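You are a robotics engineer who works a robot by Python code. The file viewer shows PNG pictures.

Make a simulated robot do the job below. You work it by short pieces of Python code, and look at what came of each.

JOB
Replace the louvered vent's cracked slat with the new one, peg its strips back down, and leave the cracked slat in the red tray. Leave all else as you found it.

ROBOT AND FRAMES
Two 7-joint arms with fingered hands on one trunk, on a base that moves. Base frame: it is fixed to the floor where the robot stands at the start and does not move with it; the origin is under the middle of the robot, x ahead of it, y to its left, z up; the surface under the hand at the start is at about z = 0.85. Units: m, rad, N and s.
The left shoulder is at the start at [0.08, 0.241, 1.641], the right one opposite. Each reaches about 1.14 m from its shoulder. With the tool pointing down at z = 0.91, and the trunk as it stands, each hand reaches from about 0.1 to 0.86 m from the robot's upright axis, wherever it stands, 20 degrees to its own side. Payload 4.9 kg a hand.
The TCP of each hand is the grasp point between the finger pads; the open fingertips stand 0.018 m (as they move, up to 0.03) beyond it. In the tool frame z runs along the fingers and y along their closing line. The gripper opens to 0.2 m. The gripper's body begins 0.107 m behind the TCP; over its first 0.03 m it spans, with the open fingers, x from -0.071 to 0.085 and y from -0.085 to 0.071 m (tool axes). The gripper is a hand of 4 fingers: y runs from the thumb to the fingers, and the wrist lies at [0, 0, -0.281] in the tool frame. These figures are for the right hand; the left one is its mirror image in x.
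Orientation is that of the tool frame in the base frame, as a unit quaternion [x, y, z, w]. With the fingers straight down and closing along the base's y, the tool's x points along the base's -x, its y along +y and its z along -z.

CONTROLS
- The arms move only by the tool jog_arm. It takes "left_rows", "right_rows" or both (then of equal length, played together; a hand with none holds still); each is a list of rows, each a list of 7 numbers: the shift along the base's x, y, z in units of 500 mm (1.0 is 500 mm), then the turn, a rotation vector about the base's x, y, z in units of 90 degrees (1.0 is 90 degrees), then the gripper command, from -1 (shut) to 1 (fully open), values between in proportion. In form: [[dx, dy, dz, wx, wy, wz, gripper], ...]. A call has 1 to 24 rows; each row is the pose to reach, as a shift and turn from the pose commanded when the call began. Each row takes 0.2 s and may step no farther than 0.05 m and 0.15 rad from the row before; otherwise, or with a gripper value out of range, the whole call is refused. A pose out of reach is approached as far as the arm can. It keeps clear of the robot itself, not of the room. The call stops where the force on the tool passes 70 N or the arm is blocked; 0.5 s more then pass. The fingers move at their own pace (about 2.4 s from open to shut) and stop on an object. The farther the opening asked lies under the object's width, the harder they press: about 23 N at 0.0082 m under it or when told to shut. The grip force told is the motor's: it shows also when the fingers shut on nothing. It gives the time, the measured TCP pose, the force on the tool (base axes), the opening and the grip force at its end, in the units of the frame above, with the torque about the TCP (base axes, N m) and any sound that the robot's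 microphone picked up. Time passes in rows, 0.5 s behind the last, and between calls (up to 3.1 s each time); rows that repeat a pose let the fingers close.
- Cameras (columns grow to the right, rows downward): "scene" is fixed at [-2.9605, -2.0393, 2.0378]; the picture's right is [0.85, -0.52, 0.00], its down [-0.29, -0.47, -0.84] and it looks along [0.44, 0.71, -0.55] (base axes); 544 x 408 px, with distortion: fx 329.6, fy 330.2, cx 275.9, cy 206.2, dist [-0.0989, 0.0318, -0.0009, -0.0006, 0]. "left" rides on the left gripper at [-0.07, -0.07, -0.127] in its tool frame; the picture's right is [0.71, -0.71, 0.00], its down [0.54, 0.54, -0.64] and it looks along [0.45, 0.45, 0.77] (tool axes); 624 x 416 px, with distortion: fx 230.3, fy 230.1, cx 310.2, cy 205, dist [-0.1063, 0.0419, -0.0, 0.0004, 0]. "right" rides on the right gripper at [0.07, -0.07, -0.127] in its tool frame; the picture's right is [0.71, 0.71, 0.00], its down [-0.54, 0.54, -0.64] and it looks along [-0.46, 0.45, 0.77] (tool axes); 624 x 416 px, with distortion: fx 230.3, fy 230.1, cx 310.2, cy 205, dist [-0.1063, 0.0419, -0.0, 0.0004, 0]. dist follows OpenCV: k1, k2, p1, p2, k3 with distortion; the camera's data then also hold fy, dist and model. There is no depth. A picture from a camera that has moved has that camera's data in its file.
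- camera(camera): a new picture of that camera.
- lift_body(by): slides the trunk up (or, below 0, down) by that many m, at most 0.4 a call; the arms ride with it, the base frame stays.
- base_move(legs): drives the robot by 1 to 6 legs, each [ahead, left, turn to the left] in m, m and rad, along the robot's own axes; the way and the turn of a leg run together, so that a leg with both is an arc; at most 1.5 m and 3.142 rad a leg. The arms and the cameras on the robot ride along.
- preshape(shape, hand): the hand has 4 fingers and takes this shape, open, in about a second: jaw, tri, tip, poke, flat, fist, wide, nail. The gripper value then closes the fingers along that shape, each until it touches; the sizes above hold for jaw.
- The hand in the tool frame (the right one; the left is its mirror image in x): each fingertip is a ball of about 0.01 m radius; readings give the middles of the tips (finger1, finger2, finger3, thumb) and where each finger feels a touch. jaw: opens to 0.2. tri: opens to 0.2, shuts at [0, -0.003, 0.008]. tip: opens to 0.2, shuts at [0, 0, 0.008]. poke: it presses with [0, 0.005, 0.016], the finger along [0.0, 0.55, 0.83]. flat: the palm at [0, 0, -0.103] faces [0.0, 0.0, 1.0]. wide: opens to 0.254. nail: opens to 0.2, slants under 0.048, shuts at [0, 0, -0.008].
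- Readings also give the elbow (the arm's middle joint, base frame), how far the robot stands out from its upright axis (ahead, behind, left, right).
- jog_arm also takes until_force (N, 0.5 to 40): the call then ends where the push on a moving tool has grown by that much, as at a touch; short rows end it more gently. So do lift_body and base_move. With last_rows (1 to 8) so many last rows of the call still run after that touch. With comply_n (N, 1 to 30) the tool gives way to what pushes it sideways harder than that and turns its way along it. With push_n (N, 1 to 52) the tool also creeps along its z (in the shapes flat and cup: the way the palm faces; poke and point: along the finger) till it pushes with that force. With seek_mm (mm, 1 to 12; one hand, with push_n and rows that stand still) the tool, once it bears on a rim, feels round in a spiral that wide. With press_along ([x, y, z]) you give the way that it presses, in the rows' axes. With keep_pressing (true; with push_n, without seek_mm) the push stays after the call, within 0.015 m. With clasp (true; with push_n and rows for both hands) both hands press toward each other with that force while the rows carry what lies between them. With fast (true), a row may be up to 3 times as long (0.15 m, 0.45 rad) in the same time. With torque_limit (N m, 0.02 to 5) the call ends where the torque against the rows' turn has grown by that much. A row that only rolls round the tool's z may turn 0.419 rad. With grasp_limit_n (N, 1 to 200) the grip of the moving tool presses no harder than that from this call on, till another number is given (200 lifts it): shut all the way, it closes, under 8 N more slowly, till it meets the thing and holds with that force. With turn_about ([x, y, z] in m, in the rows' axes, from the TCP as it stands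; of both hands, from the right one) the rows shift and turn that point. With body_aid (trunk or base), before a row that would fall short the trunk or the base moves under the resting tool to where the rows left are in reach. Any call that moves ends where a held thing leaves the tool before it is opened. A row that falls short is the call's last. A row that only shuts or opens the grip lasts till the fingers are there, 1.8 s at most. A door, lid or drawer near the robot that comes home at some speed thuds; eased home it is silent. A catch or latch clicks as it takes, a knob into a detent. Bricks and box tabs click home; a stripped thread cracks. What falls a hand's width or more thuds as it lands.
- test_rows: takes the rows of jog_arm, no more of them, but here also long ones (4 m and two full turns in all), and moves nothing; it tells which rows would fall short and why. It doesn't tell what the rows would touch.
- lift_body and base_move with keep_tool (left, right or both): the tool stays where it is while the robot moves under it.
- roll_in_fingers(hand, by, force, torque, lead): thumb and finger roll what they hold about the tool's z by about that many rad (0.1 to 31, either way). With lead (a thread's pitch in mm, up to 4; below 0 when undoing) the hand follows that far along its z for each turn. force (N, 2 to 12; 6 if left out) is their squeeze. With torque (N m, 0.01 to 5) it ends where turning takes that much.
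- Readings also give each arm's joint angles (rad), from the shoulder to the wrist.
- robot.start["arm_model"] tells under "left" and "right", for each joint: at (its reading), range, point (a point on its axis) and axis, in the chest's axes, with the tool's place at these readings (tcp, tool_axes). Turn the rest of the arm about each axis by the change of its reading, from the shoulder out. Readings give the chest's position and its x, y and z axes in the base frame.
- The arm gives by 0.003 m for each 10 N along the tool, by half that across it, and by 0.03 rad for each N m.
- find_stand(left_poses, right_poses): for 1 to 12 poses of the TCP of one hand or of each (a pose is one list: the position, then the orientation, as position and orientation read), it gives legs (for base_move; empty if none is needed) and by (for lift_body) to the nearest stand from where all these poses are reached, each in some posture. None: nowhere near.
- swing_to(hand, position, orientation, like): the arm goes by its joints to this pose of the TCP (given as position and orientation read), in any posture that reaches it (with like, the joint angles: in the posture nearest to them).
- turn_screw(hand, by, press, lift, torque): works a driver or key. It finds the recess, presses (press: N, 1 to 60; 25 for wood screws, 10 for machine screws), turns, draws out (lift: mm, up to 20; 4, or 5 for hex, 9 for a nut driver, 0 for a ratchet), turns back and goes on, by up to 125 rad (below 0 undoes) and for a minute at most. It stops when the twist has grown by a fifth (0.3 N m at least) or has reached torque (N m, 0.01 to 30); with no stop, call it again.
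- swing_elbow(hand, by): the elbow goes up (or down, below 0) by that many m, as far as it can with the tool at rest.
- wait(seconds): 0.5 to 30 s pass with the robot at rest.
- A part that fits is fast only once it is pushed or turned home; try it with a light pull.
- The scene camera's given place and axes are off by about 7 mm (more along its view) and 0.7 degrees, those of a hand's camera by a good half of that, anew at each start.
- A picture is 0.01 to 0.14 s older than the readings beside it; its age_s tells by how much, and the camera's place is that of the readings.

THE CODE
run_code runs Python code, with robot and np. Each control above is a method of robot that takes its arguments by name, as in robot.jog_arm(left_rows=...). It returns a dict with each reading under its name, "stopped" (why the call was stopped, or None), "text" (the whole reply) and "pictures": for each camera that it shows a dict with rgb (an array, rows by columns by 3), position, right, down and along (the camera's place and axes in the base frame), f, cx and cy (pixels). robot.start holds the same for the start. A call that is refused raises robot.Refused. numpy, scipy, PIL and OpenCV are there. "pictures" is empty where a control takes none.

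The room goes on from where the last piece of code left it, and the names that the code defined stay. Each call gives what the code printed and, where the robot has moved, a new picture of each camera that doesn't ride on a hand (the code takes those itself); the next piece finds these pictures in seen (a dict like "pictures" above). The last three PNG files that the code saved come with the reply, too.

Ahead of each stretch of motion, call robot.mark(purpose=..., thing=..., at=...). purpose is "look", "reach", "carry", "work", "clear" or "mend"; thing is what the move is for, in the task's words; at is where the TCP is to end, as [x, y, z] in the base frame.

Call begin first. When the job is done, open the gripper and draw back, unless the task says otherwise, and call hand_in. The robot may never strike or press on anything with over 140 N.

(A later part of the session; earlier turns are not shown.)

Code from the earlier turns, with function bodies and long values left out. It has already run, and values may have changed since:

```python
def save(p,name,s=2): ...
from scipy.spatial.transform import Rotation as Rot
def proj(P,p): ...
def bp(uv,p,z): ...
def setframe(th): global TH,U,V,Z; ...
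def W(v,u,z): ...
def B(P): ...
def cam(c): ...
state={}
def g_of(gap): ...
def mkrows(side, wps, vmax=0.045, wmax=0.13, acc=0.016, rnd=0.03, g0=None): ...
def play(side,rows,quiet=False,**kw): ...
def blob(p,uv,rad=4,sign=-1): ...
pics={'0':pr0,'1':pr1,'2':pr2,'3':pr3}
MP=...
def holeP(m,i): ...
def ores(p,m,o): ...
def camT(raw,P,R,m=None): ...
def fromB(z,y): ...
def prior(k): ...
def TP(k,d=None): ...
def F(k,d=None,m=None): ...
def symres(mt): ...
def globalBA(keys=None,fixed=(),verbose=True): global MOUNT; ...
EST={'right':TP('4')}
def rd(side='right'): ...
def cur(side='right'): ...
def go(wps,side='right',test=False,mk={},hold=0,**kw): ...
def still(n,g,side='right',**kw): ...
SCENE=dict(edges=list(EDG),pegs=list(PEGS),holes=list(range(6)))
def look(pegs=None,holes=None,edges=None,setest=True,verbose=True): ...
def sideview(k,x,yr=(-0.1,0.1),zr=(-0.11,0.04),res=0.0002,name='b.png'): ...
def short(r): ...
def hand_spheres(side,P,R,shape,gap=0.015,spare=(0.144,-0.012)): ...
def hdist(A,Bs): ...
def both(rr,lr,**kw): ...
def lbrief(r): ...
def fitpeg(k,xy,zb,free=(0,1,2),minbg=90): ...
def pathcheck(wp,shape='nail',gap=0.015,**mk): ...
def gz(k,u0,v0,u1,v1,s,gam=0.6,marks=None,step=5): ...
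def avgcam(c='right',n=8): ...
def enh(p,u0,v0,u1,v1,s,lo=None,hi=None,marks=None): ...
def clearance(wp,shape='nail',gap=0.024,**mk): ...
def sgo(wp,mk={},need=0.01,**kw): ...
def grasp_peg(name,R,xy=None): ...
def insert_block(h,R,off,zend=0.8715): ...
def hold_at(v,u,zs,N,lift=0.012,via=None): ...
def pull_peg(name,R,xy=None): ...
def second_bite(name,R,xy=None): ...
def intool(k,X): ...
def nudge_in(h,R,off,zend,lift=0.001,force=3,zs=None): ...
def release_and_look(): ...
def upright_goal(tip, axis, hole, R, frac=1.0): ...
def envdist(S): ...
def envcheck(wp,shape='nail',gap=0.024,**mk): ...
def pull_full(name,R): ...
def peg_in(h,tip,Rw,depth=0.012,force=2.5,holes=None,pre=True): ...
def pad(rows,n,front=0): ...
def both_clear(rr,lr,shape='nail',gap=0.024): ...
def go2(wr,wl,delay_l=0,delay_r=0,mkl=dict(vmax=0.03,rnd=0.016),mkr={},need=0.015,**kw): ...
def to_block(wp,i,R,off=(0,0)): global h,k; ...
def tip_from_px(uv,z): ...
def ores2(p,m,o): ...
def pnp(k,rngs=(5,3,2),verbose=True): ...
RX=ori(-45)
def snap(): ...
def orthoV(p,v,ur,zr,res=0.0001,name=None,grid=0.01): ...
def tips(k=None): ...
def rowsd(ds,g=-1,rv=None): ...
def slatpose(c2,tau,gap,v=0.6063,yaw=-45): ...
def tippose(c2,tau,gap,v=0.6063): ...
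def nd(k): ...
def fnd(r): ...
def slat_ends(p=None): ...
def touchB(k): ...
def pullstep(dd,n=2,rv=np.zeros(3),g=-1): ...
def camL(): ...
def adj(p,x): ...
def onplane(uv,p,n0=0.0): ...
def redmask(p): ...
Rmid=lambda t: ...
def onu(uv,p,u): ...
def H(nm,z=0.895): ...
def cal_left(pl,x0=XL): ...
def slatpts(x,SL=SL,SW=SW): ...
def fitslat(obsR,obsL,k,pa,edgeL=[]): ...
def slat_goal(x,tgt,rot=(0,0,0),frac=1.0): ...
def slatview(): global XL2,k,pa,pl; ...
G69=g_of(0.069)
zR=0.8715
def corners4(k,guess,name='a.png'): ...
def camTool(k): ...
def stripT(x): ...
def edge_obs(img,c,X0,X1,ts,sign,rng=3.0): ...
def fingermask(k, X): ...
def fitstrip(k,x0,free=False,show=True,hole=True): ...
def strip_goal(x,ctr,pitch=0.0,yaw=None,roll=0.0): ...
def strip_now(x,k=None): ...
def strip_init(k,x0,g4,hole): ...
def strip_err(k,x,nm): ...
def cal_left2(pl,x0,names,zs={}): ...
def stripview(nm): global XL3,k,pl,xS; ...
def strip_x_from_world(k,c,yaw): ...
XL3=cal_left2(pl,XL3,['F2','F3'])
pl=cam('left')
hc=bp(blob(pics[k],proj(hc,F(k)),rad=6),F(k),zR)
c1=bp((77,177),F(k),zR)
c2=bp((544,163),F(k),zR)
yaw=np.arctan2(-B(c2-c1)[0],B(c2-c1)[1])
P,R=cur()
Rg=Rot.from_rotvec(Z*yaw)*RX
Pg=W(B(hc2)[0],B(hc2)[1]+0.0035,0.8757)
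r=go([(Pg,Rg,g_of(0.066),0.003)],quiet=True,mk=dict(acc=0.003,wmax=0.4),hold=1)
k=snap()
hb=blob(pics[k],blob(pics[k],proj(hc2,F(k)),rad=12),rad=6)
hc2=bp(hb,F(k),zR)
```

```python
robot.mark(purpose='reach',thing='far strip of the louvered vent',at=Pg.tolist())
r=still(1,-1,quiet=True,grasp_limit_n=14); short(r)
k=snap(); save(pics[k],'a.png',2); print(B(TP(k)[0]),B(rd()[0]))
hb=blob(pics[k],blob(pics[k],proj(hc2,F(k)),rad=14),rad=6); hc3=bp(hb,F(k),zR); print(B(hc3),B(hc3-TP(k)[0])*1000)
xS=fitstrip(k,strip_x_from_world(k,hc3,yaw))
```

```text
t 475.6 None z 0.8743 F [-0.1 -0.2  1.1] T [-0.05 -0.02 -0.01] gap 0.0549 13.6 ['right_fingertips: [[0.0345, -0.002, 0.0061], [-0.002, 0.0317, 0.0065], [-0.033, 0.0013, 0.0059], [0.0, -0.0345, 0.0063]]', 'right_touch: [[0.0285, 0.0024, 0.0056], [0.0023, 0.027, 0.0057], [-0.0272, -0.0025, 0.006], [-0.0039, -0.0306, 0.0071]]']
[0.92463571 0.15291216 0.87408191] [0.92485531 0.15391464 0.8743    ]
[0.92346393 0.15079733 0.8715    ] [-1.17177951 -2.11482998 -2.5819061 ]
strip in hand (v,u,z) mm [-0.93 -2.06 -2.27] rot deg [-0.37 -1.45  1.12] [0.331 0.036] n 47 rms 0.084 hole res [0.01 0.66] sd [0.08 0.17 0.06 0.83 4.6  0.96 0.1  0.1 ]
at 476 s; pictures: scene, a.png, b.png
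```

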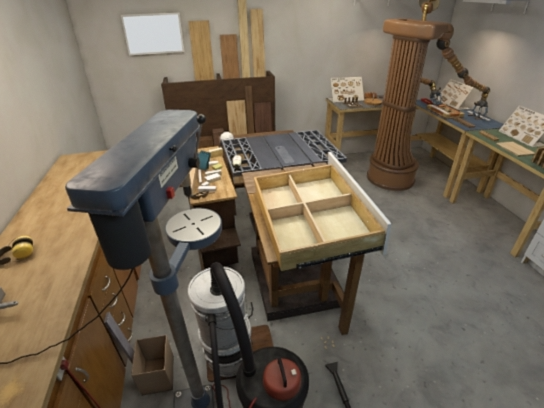

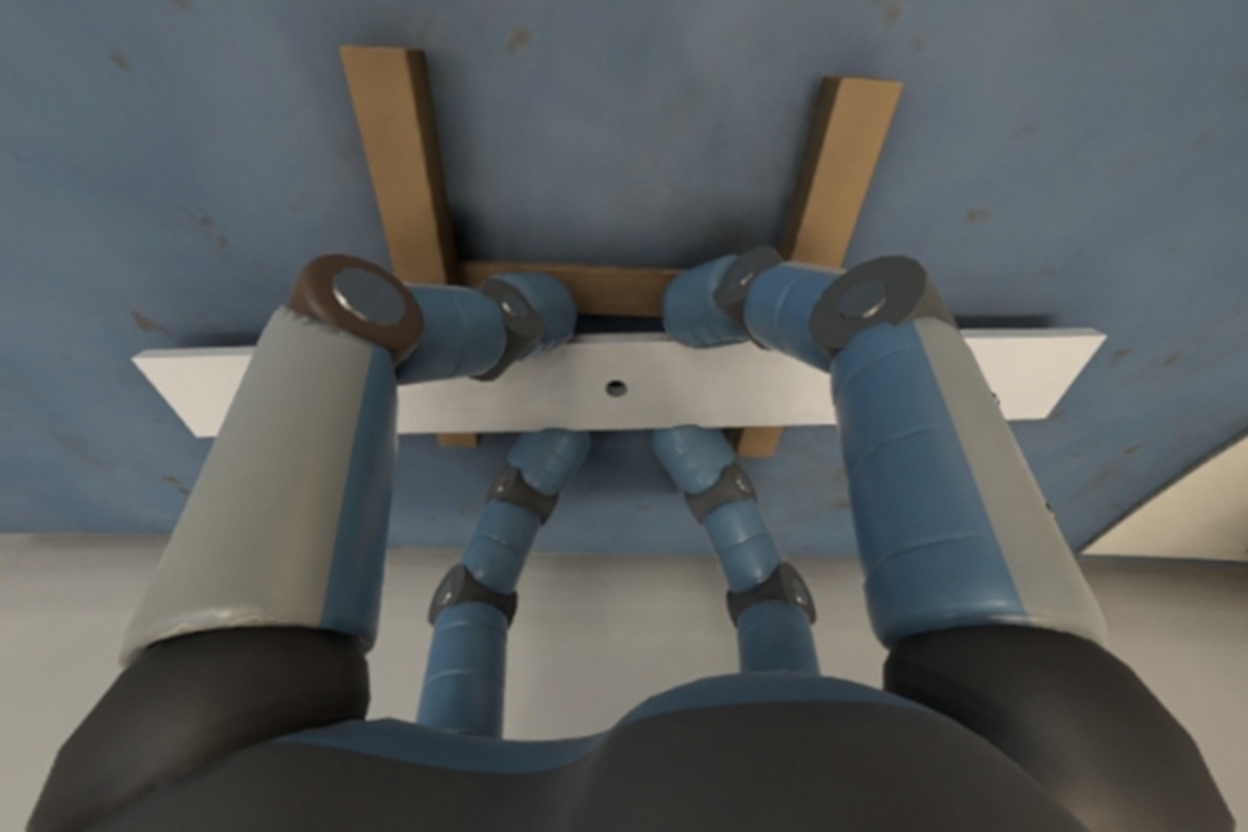

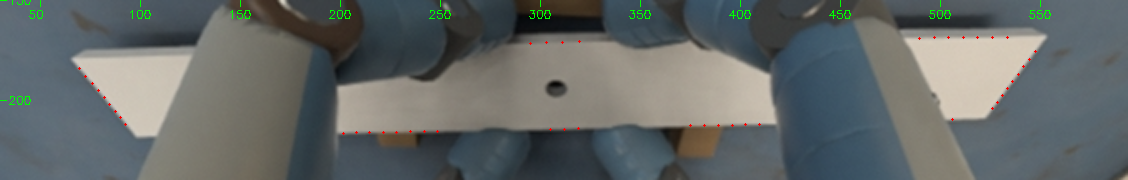

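```python
EST['right']=TP(k); P,R=cur()
Ph,Rh=strip_goal(xS,H('F2',0.901+0.012),pitch=np.radians(3)); print(B(Ph),np.degrees(B((Rh*RX.inv()).as_rotvec())))
wp=[(P+Z*0.03,R,-1,0.012),(W(0.89,0.165,0.942),R,-1,0.03),(W(0.72,0.26,0.942),Rh,-1,0.04),(Ph-U*0.03+Z*0.018+V*0.003,Rh,-1,0.035),(Ph+Z*0.012,Rh,-1,0.02),(Ph,Rh,-1,0.008)]
go(wp,test=True,mk=dict(rnd=0.02)); print(envcheck(wp,'jaw',0.05,rnd=0.02),clearance(wp,'jaw',0.05,rnd=0.02))
rows=mkrows('right',wp,rnd=0.02); HL=hand_spheres('left',*rd('left'),'jaw',0.0); o,Rs=stripT(xS); dm=[]
for rw in rows:
    Pp=P+rw[:3]*0.5; Rr=Rot.from_rotvec(rw[3:6]*np.pi/2)*R
    Q=np.array([Pp+Rr.apply(o+Rs.apply([a,b,-0.003])) for a in (-0.018,0.018) for b in np.linspace(-0.165,0.165,34)])
    dm.append((np.linalg.norm(Q[:,None]-HL[None,:,:3],axis=2)-HL[None,:,3]).min())
print(np.round(dm,3)); print(hdist(hand_spheres('right',Ph-Z*0.012,Rh,'jaw',0.07),HL), B(pl['position']))
```

```text
[0.69108031 0.35196751 0.91520274] [ 0.33363901  4.44695077 -1.35407058]
15 rows every row is in reach
{'blkF1': 0.083, 'blkF1b': 0.123, 'blkF0': 0.024, 'blkF0b': 0.034, 'vent': -0.005, 'pegblock': 0.049, 'base': 0.033, 'bench': 0.003, 'card': 0.146} 0.0835
[0.317 0.315 0.31  0.292 0.268 0.232 0.194 0.157 0.119 0.084 0.054 0.038
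 0.037 0.033 0.033]
(np.float64(0.0778), array([0.652, 0.397, 0.953]), array([0.626, 0.495, 0.938])) [0.60615094 0.52464632 1.0732    ]
at 476 s; pictures: scene
```

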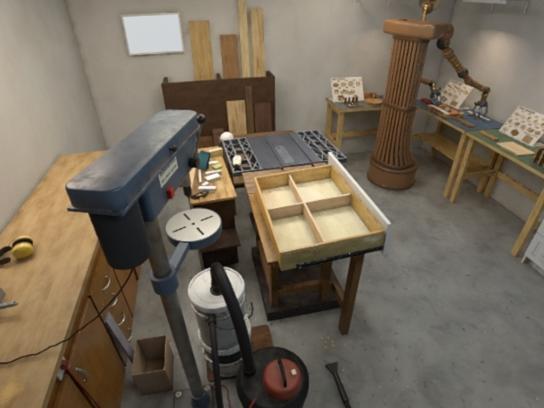

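```python
robot.mark(purpose='carry',thing='far strip back onto the louvered vent',at=(Ph-Z*0.011).tolist())
r=go(wp,quiet=True,mk=dict(rnd=0.02)); short(r)
k=look(edges=SCENE['edges']); save(pics[k],'a.png',2)
pl=cam('left'); save(pl,'l.png',2)
xS=fitstrip(k,xS); strip_err(k,xS,'F2')
```

```text
t 479.1 None z 0.916 F [-0.5 -0.7 -2.1] T [0.01 0.06 0.04] gap 0.0528 14.1 ['right_fingertips: [[0.0308, -0.0017, 0.0064], [-0.002, 0.0302, 0.0056], [-0.0312, 0.0021, 0.0061], [0.0003, -0.0319, 0.0062]]', 'right_touch: [[0.0261, 0.0029, 0.006], [0.0001, 0.0281, 0.006], [-0.0284, 0.0001, 0.0059], [-0.0032, -0.0271, 0.0059]]']
pic 188 TCP [0.6881 0.355  0.9162] z-> [-7.180e-02 -4.000e-04 -9.974e-01] y-> [ 0.7214  0.6906 -0.0522] d [ 0.6  0.9 -0.2 -2.4  2.  -1.7] n 141 sd [0.2  0.16 0.08]
   vs tracked [-3.   3.1  1. ] [-7.1 -5.7  0.8]
strip in hand (v,u,z) mm [ 0.45 -0.81 -2.23] rot deg [-0.66 -0.3   0.85] [0.331  0.0371] n 46 rms 0.48 hole res [-0.13 -0.65] sd [0.11 0.2  0.08 1.02 8.29 0.85 0.1  0.29]
strip top centre - hole [-1.5  4.3 12.9] rot [-0.71  3.82 -0.45] (yaw goal -0.23)
at 479 s; pictures: scene, a.png, l.png, b.png
```

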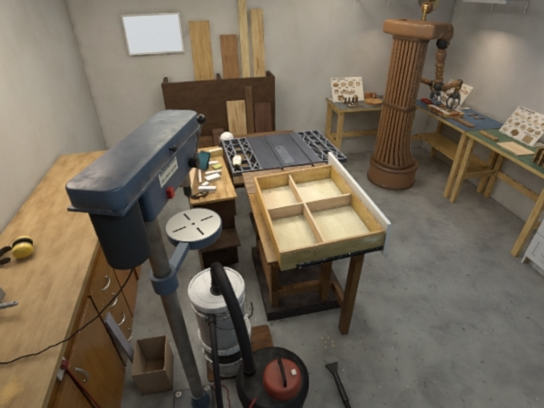

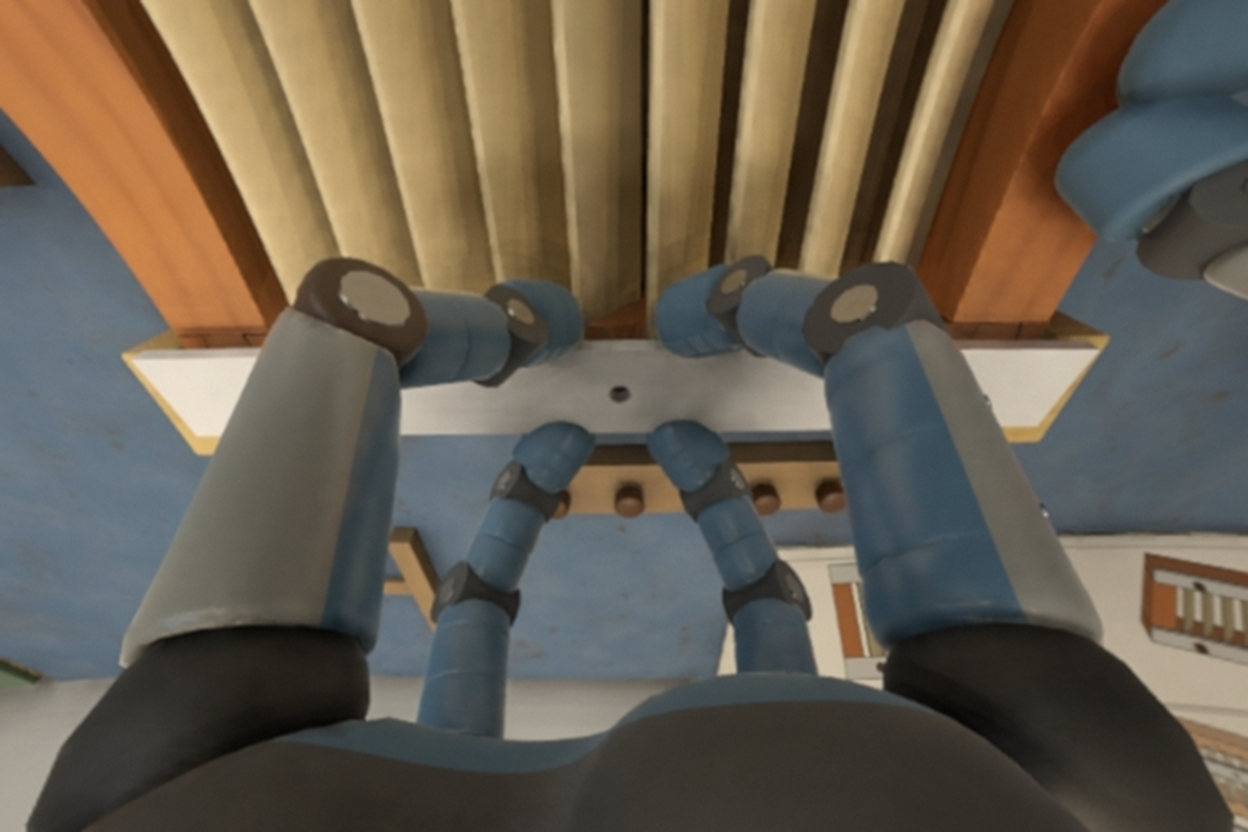

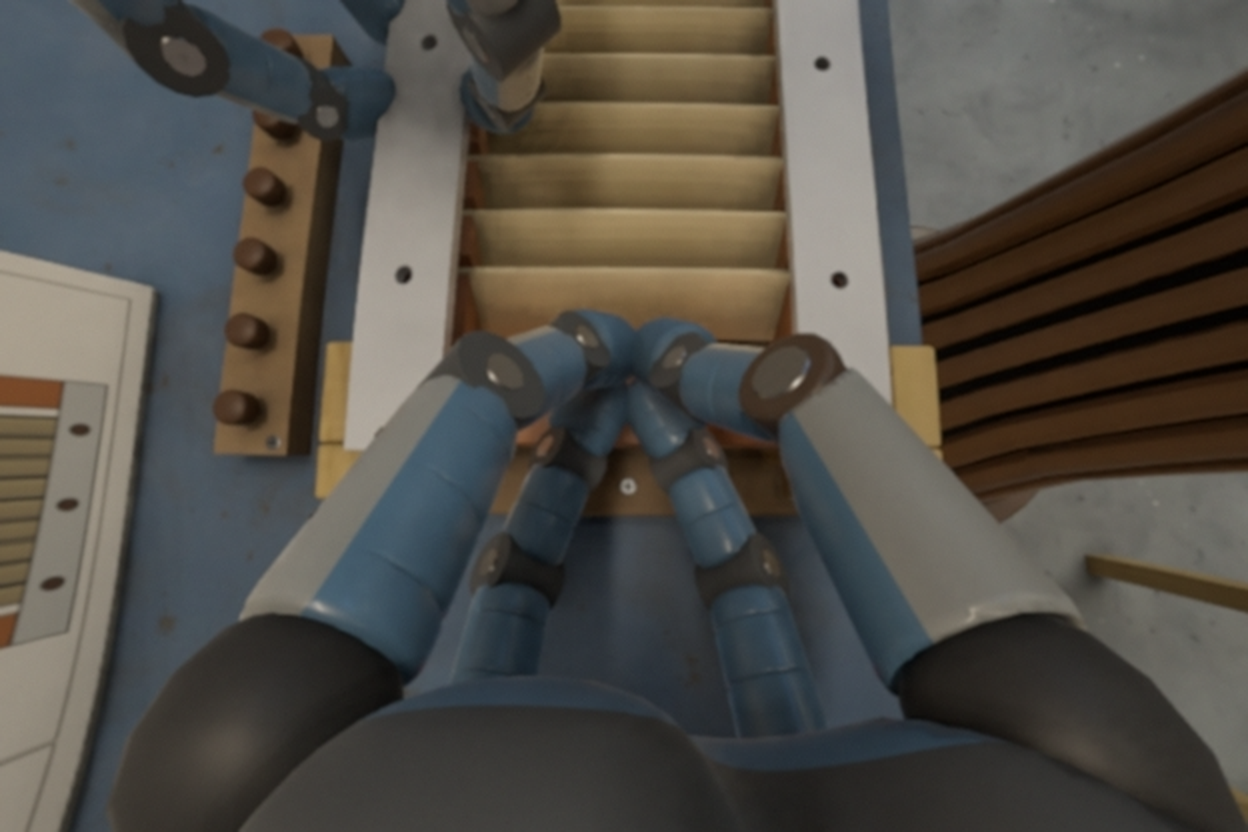

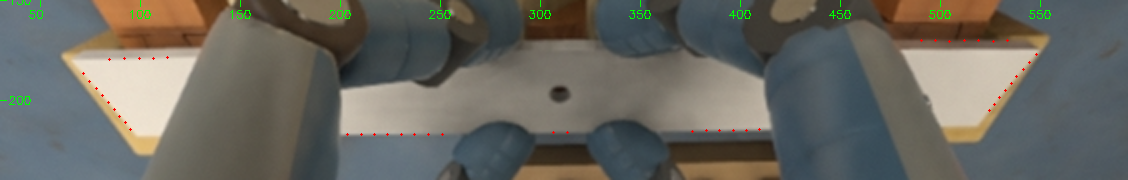

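```python
x1=strip_init(k,xS,[(66,179.5),(549.3,174.5),(97.5,217.7),(519,213.3)],(309.8,196.7))
xS=fitstrip(k,x1); strip_err(k,xS,'F2')
def leftcheck(side='F'):
    pa=adj(pl,XL3); c,M=strip_now(xS,k)
    ref=[B(bp(blob(pl,proj(H(n,0.901),pa),rad=6),pa,0.901)-H(n,0.901))*1000 for n in ('N2','N3')]; print('near strip holes (was 1.0,-0.1)',np.round(ref,1).tolist())
    for n,b in (('F2',0),('F3',0.1002)):
        Xh=c+M.apply([0,b,0]); o=blob(pl,proj(Xh,pa),rad=6); print(n,'left cam',(B(bp(o,pa,Xh[2])-H(n,0.901))*1000).round(1),'right cam',(B(Xh-H(n,0.901))*1000).round(1))
leftcheck()
```

```text
strip in hand (v,u,z) mm [ 1.57 -0.72 -2.28] rot deg [-0.71  0.49  0.12] [0.331 0.036] n 46 rms 0.11699999999999999 hole res [0.02 0.6 ] sd [0.08 0.17 0.07 0.84 4.25 0.76 0.1  0.09]
strip top centre - hole [-0.4  4.3 12.8] rot [-0.77  4.61 -1.18] (yaw goal -0.23)
near strip holes (was 1.0,-0.1) [[-0.2, -1.2, 0.0], [0.5, -1.0, 0.0]]
F2 left cam [-0.9  2.4 12.8] right cam [-0.4  4.3 12.8]
F3 left cam [ 0.6  2.8 11.4] right cam [ 1.2  4.3 11.4]
at 479 s; pictures: b.png
```

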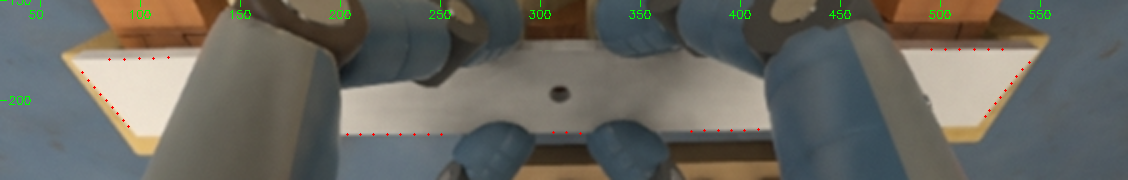

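```python
Pn,Rn=strip_goal(xS,H('F2',0.901+0.0072)+U*0.0003,pitch=np.radians(3))
r=go([(Pn,Rn,-1,0.003)],quiet=True,mk=dict(acc=0.003,wmax=0.3)); short(r)
def stripview(nm):
    global k,pl,xS
    k=look(); xS=fitstrip(k,xS); strip_err(k,xS,nm); save(pics[k],'a.png',2); pl=cam('left'); leftcheck()
stripview('F2')
```

```text
t 480.2 None z 0.9115 F [0.6 0.7 2.2] T [-0.06 -0.08  0.05] gap 0.0532 13.9 ['right_fingertips: [[0.0308, -0.0017, 0.0064], [-0.002, 0.0302, 0.0056], [-0.0311, 0.0031, 0.0051], [0.0003, -0.0319, 0.0062]]', 'right_touch: [[0.0264, 0.0035, 0.0059], [-0.0004, 0.0274, 0.0073], [-0.0278, -0.0009, 0.0073], [-0.0051, -0.0271, 0.0065]]']
pic 189 TCP [0.6886 0.3506 0.9121] z-> [-0.0454  0.0138 -0.9989] y-> [ 0.7127  0.7011 -0.0227] d [ 0.7  0.8  0.5 -2.6  0.7 -1.6] n 144 sd [0.16 0.17 0.07]
   vs tracked [ 0.1 -0.4  1.6] [ 1.4  1.6 -2.2]
strip in hand (v,u,z) mm [ 1.57 -0.37 -2.41] rot deg [-0.39  0.21  0.41] [0.331 0.036] n 46 rms 0.108 hole res [0.02 0.69] sd [0.08 0.17 0.06 0.84 4.18 0.77 0.1  0.09]
strip top centre - hole [0.1 0.3 8.6] rot [ 0.4   2.81 -0.07] (yaw goal -0.23)
near strip holes (was 1.0,-0.1) [[-0.1, -1.3, 0.0], [0.5, -1.0, 0.0]]
F2 left cam [-0.2 -1.6  8.6] right cam [0.1 0.3 8.6]
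F3 left cam [-0.8 -1.3  9.3] right cam [-0.2  0.3  9.3]
at 480 s; pictures: scene, b.png, a.png
```

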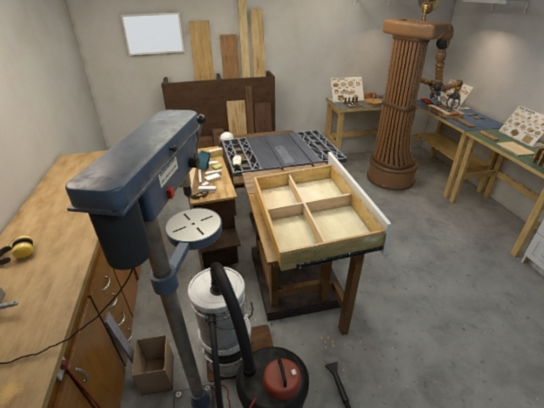

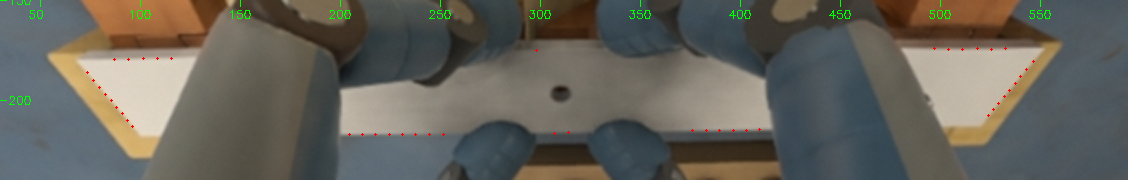

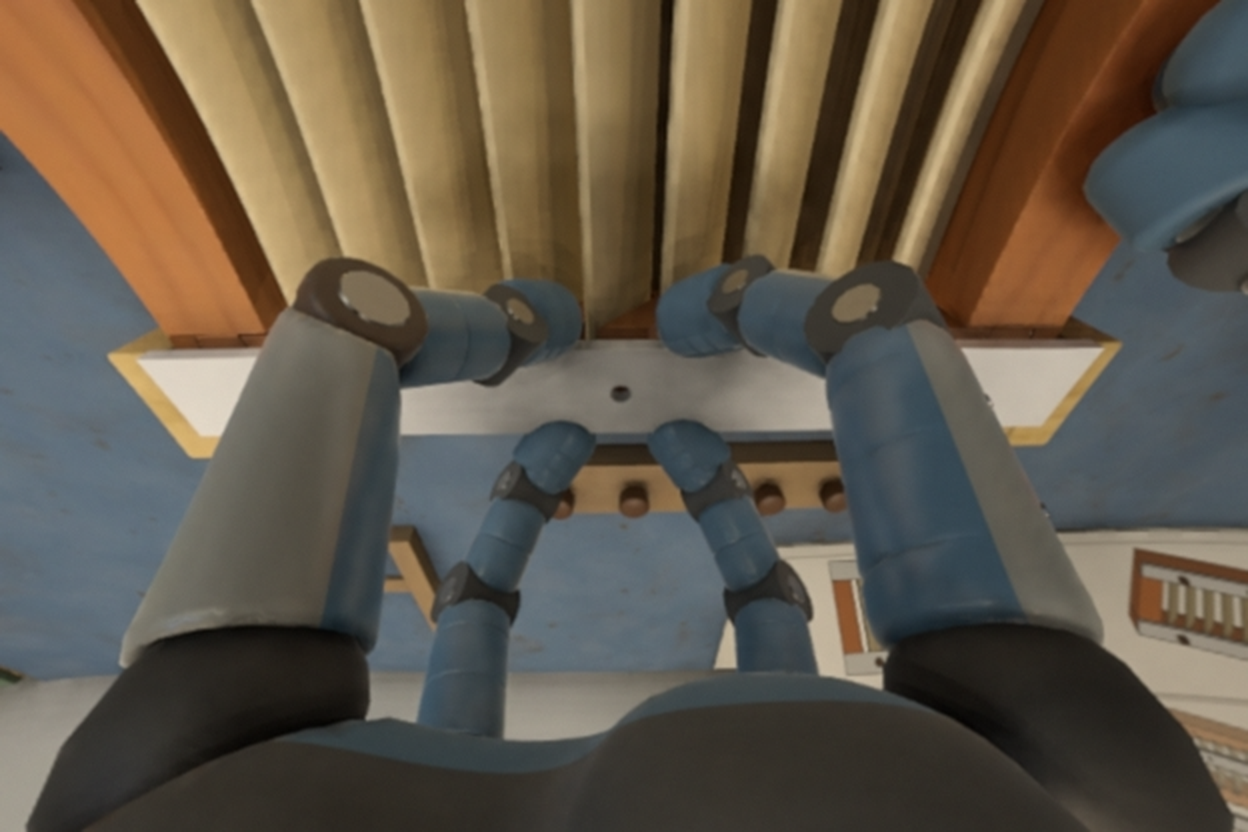

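```python
Pn,Rn=strip_goal(xS,H('F2',0.901)+U*0.0004+V*0.0005,pitch=np.radians(2.5),roll=np.radians(0.1))
r=go([(Pn+Z*0.0003,Rn,-1,0.0022)],quiet=True,until_force=10,mk=dict(acc=0.002,wmax=0.3)); short(r)
stripview('F2')
```

```text
t 481.5 stopped in row 4 (right hand): the force on the tool changed by as much as was asked; the commanded pose now lies on the row's line, as far along as the tool got z 0.9106 F [-0.4 -0.6  2.8] T [-0.08 -0.06 -0.01] gap 0.0543 14.5 ['right_fingertips: [[0.032, -0.0016, 0.0065], [-0.0011, 0.0314, 0.0053], [-0.0311, 0.0031, 0.0051], [-0.0006, -0.033, 0.0054]]', 'right_touch: [[0.0269, 0.003, 0.0058], [0.0008, 0.0283, 0.0072], [-0.0279, -0.0019, 0.0081], [-0.0051, -0.028, 0.006]]']
pic 190 TCP [0.6895 0.35   0.9118] z-> [-0.0382  0.0109 -0.9992] y-> [ 0.7132  0.7007 -0.0196] d [-0.5  0.9  0.5 -2.4 -0.2 -3.1] n 143 sd [0.16 0.17 0.07]
   vs tracked [ 0.1 -0.3  1.2] [-2.4  0.3 -2.9]
strip in hand (v,u,z) mm [ 1.21 -0.36 -2.41] rot deg [-0.24 -0.61  0.73] [0.331 0.036] n 45 rms 0.11399999999999999 hole res [0.03 0.68] sd [0.08 0.17 0.06 0.84 4.28 0.77 0.1  0.09]
strip top centre - hole [ 0.7 -0.2  8.3] rot [0.39 1.57 0.21] (yaw goal -0.23)
near strip holes (was 1.0,-0.1) [[-0.1, -1.3, 0.0], [0.5, -1.1, 0.0]]
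F2 left cam [ 0.5 -1.8  8.3] right cam [ 0.7 -0.2  8.3]
F3 left cam [-0.5 -1.6  9. ] right cam [-0.  -0.3  9. ]
at 481 s; pictures: scene, b.png, a.png
```

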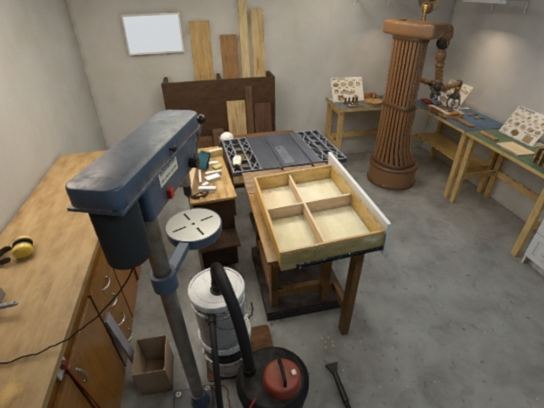

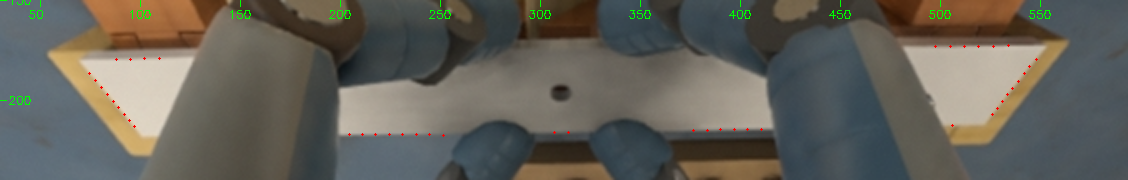

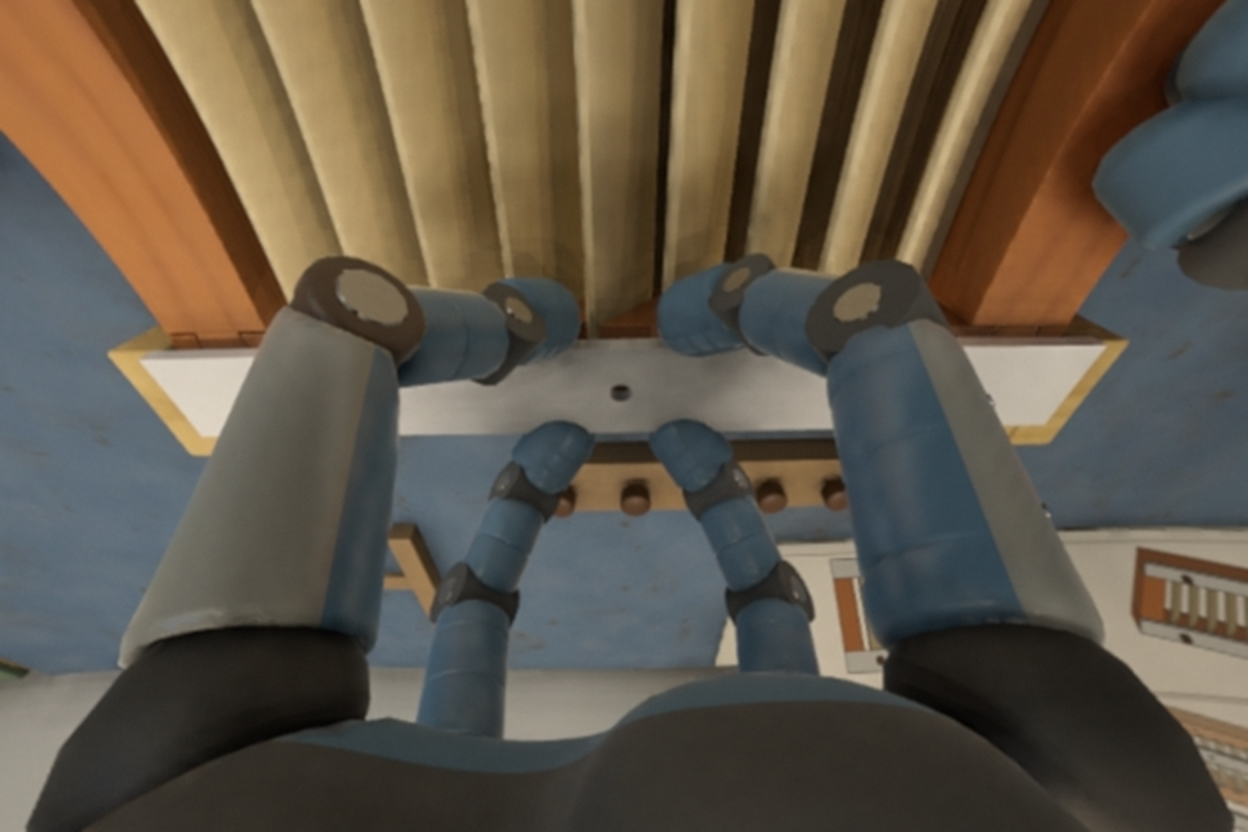

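```python
Pn,Rn=strip_goal(xS,H('F2',0.901)+U*0.0004,pitch=np.radians(2.0),roll=np.radians(0.1),yaw=MP['th']+0.002)
r=go([(Pn+V*0.0025+Z*0.009,Rn,-1,0.002),(Pn+V*0.0025+Z*0.0058,Rn,-1,0.002),(Pn+V*0.0003+Z*0.0056,Rn,-1,0.002)],quiet=True,until_force=10,mk=dict(acc=0.002,wmax=0.3,rnd=0.0008)); short(r)
stripview('F2')
```

```text
t 482.5 None z 0.9109 F [ 2.3 -1.2  8.9] T [-0.06 -0.2  -0.01] gap 0.055 14.1 ['right_fingertips: [[0.032, -0.0016, 0.0065], [-0.0011, 0.0307, 0.0052], [-0.0311, 0.0031, 0.0051], [-0.0006, -0.033, 0.0054]]', 'right_touch: [[0.0267, 0.0031, 0.0052], [0.0007, 0.0283, 0.007], [-0.0287, -0.0011, 0.0087], [-0.0054, -0.0282, 0.0057]]']
pic 191 TCP [0.6913 0.3511 0.9114] z-> [-0.0425  0.0039 -0.9991] y-> [ 0.7191  0.6944 -0.0279] d [-0.5  0.8  0.8 -2.1  1.4 -3.2] n 144 sd [0.14 0.16 0.07]
   vs tracked [2.1 0.4 2.3] [-2.2 -3.1 -3.1]
strip in hand (v,u,z) mm [ 1.31 -0.11 -2.36] rot deg [-0.48 -0.73  0.75] [0.331 0.036] n 45 rms 0.11399999999999999 hole res [0.07 0.73] sd [0.08 0.18 0.06 0.88 4.4  0.81 0.1  0.1 ]
strip top centre - hole [2.5 1.  8. ] rot [-0.27  1.71 -0.27] (yaw goal -0.23)
near strip holes (was 1.0,-0.1) [[-0.1, -1.3, 0.0], [0.5, -1.0, 0.0]]
F2 left cam [ 2.2 -0.8  8. ] right cam [2.5 1.  8. ]
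F3 left cam [ 2.2 -0.6  7.5] right cam [2.6 1.  7.5]
at 483 s; pictures: scene, b.png, a.png
```

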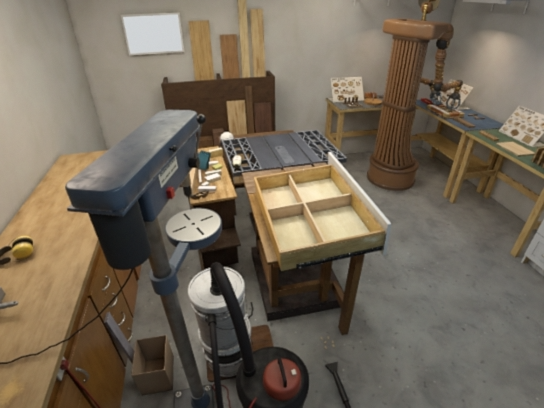

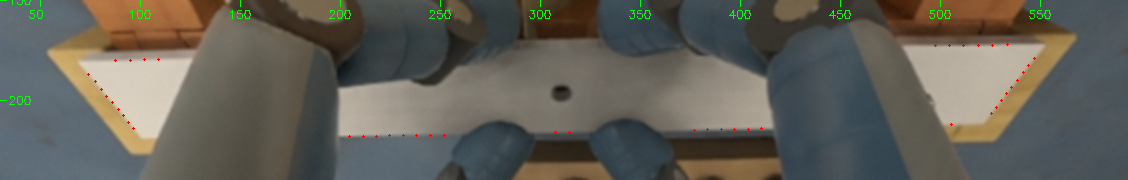

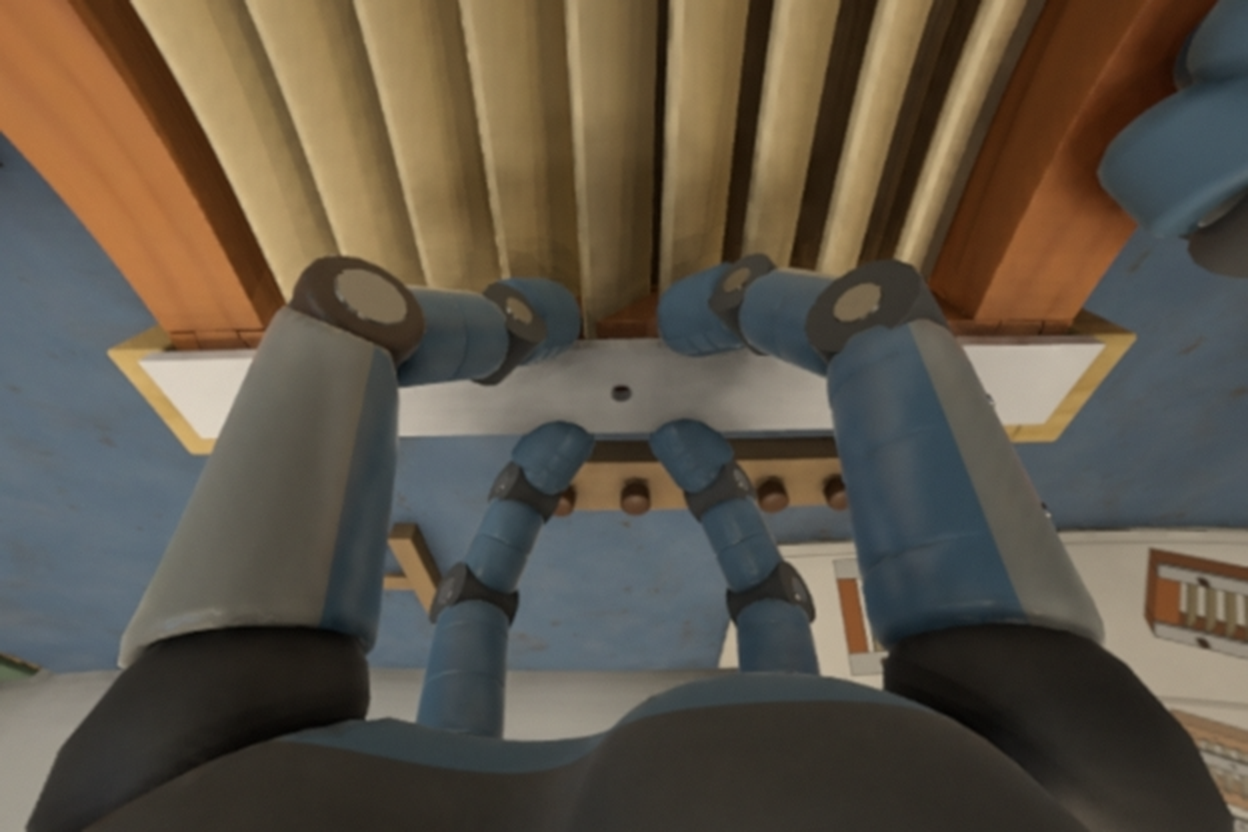

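```python
P,R=cur()
# commanded pose lies 2.1 mm inward and 2.3 mm lower than the measured one
rows=[np.r_[(V*0.0012+Z*0.0024)/0.5,0,0,0,-1]]
r=play('right',rows,quiet=True,grasp_limit_n=7); short(r)
stripview('F2')
```

```text
t 483.2 None z 0.9122 F [1.1 0.8 2.4] T [ 0.06 -0.03 -0.02] gap 0.0539 8.0 ['right_fingertips: [[0.032, -0.0016, 0.0065], [-0.001, 0.0307, 0.0063], [-0.0321, 0.0019, 0.0063], [-0.0006, -0.033, 0.0054]]', 'right_touch: [[0.027, 0.0023, 0.0059], [0.0015, 0.0279, 0.0093], [-0.0288, -0.0013, 0.0069], [-0.0051, -0.0277, 0.0062]]']
pic 192 TCP [0.6902 0.3509 0.9124] z-> [-0.0454  0.0041 -0.999 ] y-> [ 0.7182  0.6951 -0.0298] d [-0.3  1.  -0.2 -4.4  1.  -0.8] n 147 sd [0.15 0.16 0.07]
   vs tracked [-1.1 -0.2  1.1] [0.2 3.  1.1]
strip in hand (v,u,z) mm [ 1.38 -0.17 -3.1 ] rot deg [-0.18  0.01  0.68] [0.331 0.036] n 45 rms 0.129 hole res [0.03 0.63] sd [0.08 0.17 0.07 0.85 4.4  0.8  0.1  0.1 ]
strip top centre - hole [1.5 0.8 8.3] rot [ 0.05  2.62 -0.28] (yaw goal -0.23)
near strip holes (was 1.0,-0.1) [[-0.2, -1.3, 0.0], [0.5, -1.0, 0.0]]
F2 left cam [ 1.1 -1.2  8.3] right cam [1.5 0.8 8.3]
F3 left cam [ 1.  -0.8  8.3] right cam [1.6 0.8 8.3]
at 483 s; pictures: scene, b.png, a.png
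```

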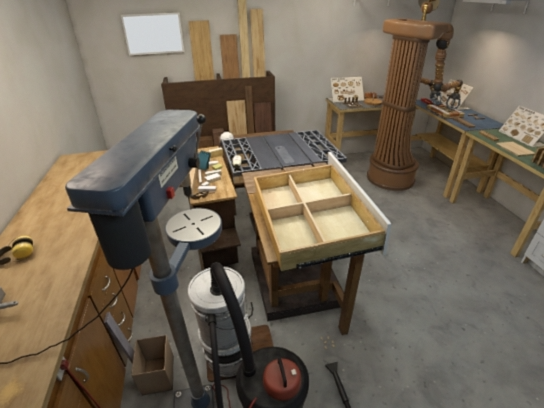

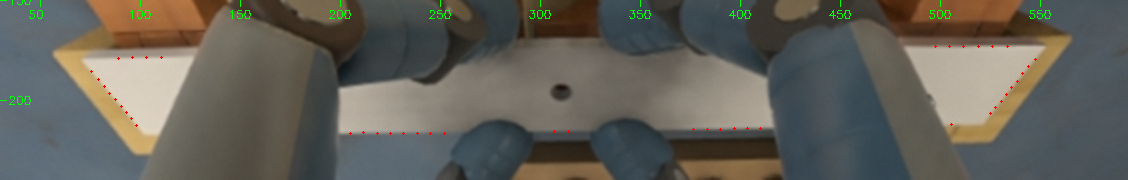

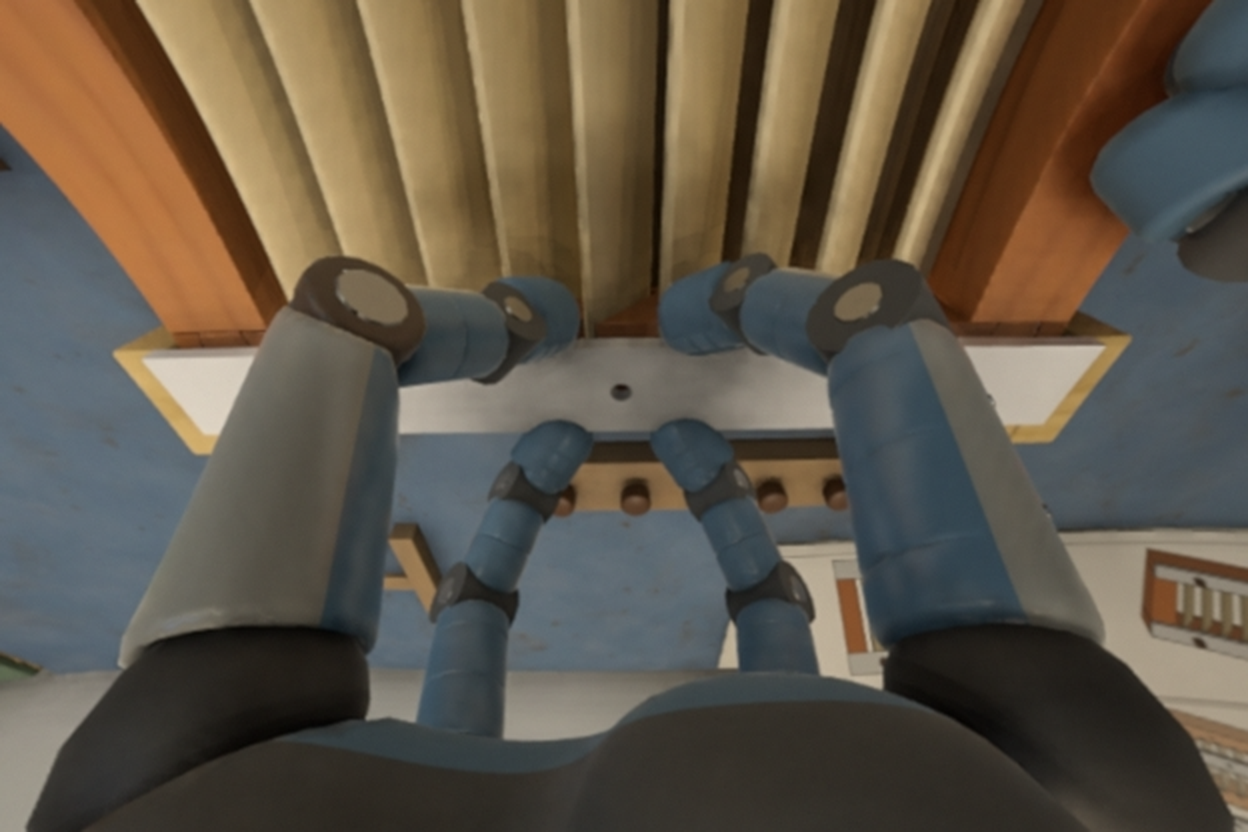

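```python
P,R=cur()
r=go([(P-V*0.0014-U*0.0004+Z*0.0003,R,-1,0.002)],quiet=True); short(r)
k=look(); xS=fitstrip(k,xS); strip_err(k,xS,'F2')
c,M=strip_now(xS,k); e=B(c-H('F2',0.901))
if abs(e[0])<0.001 and abs(e[1])<0.0011:
    robot.mark(purpose='clear',thing='far strip on the louvered vent',at=(P+Z*0.04).tolist())
    r=play('right',[[0,0,0,0,0,0,g_of(g)] for g in (0.059,0.063,0.067)],quiet=True,grasp_limit_n=200); short(r)
    k=look(); save(pics[k],'a.png',2); pl=cam('left'); save(pl,'l.png',2)
    xS=fitstrip(k,strip_x_from_world(k,H('F2',0.901),MP['th'])); strip_err(k,xS,'F2'); leftcheck()
```

```text
t 483.9 None z 0.912 F [ 1.9 -0.2  3.7] T [-0.06 -0.06  0.07] gap 0.0544 7.3 ['right_fingertips: [[0.0323, -0.0004, 0.0063], [-0.0018, 0.0315, 0.0062], [-0.0321, 0.0019, 0.0063], [-0.0006, -0.033, 0.0054]]', 'right_touch: [[0.0265, 0.0036, 0.006], [0.0016, 0.0293, 0.0081], [-0.0288, -0.0019, 0.0112], [-0.0044, -0.0279, 0.0068]]']
pic 193 TCP [0.6895 0.3506 0.9126] z-> [-0.045   0.0042 -0.999 ] y-> [ 0.7187  0.6947 -0.0294] d [ 0.1  0.8 -0.3 -3.   0.6 -2.1] n 145 sd [0.17 0.17 0.07]
   vs tracked [ 0.7  0.1 -0.1] [ 0.2 -0.4 -0.7]
strip in hand (v,u,z) mm [ 1.58  0.28 -3.13] rot deg [-0.76  0.01  0.87] [0.331 0.036] n 44 rms 0.10200000000000001 hole res [0.04 0.6 ] sd [0.08 0.17 0.07 0.86 4.49 0.79 0.1  0.1 ]
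strip top centre - hole [1.  0.9 8.4] rot [-0.52  2.6  -0.12] (yaw goal -0.23)
t 486.5 None z 0.9108 F [-0.2  0.2  2.7] T [-0.13  0.13 -0.05] gap 0.0671 0.1 ['right_fingertips: [[0.0426, 0.0004, 0.0084], [0.0002, 0.0439, 0.0085], [-0.0444, -0.0006, 0.0094], [-0.0002, -0.0436, 0.0078]]', 'right_touch: [-, -, -, [-0.0027, -0.0456, 0.0189]]']
pic 194 TCP [0.6894 0.3501 0.9114] z-> [-0.0511  0.0013 -0.9987] y-> [ 0.7189  0.6942 -0.0359] d [-0.1  1.   0.3 -2.9  0.8 -1.9] n 143 sd [0.14 0.17 0.07]
   vs tracked [-0.  -0.5 -1.2] [-3.   6.1 -0.6]
strip in hand (v,u,z) mm [ -1.08   0.89 -10.57] rot deg [-0.12 -3.44  1.03] [0.331  0.0361] n 43 rms 0.147 hole res [0.01 0.89] sd [0.08 0.18 0.07 0.95 5.64 0.8  0.1  0.11]
strip top centre - hole [-2.1  1.  -0.1] rot [-0.08 -0.51 -0.01] (yaw goal -0.23)
near strip holes (was 1.0,-0.1) [[-0.2, -1.3, 0.0], [0.5, -1.1, 0.0]]
F2 left cam [-2.3 -0.7 -0.1] right cam [-2.1  1.  -0.1]
F3 left cam [-2.7 -0.3 -0.2] right cam [-2.5  1.  -0.2]
at 487 s; pictures: scene, a.png, l.png, b.png
```

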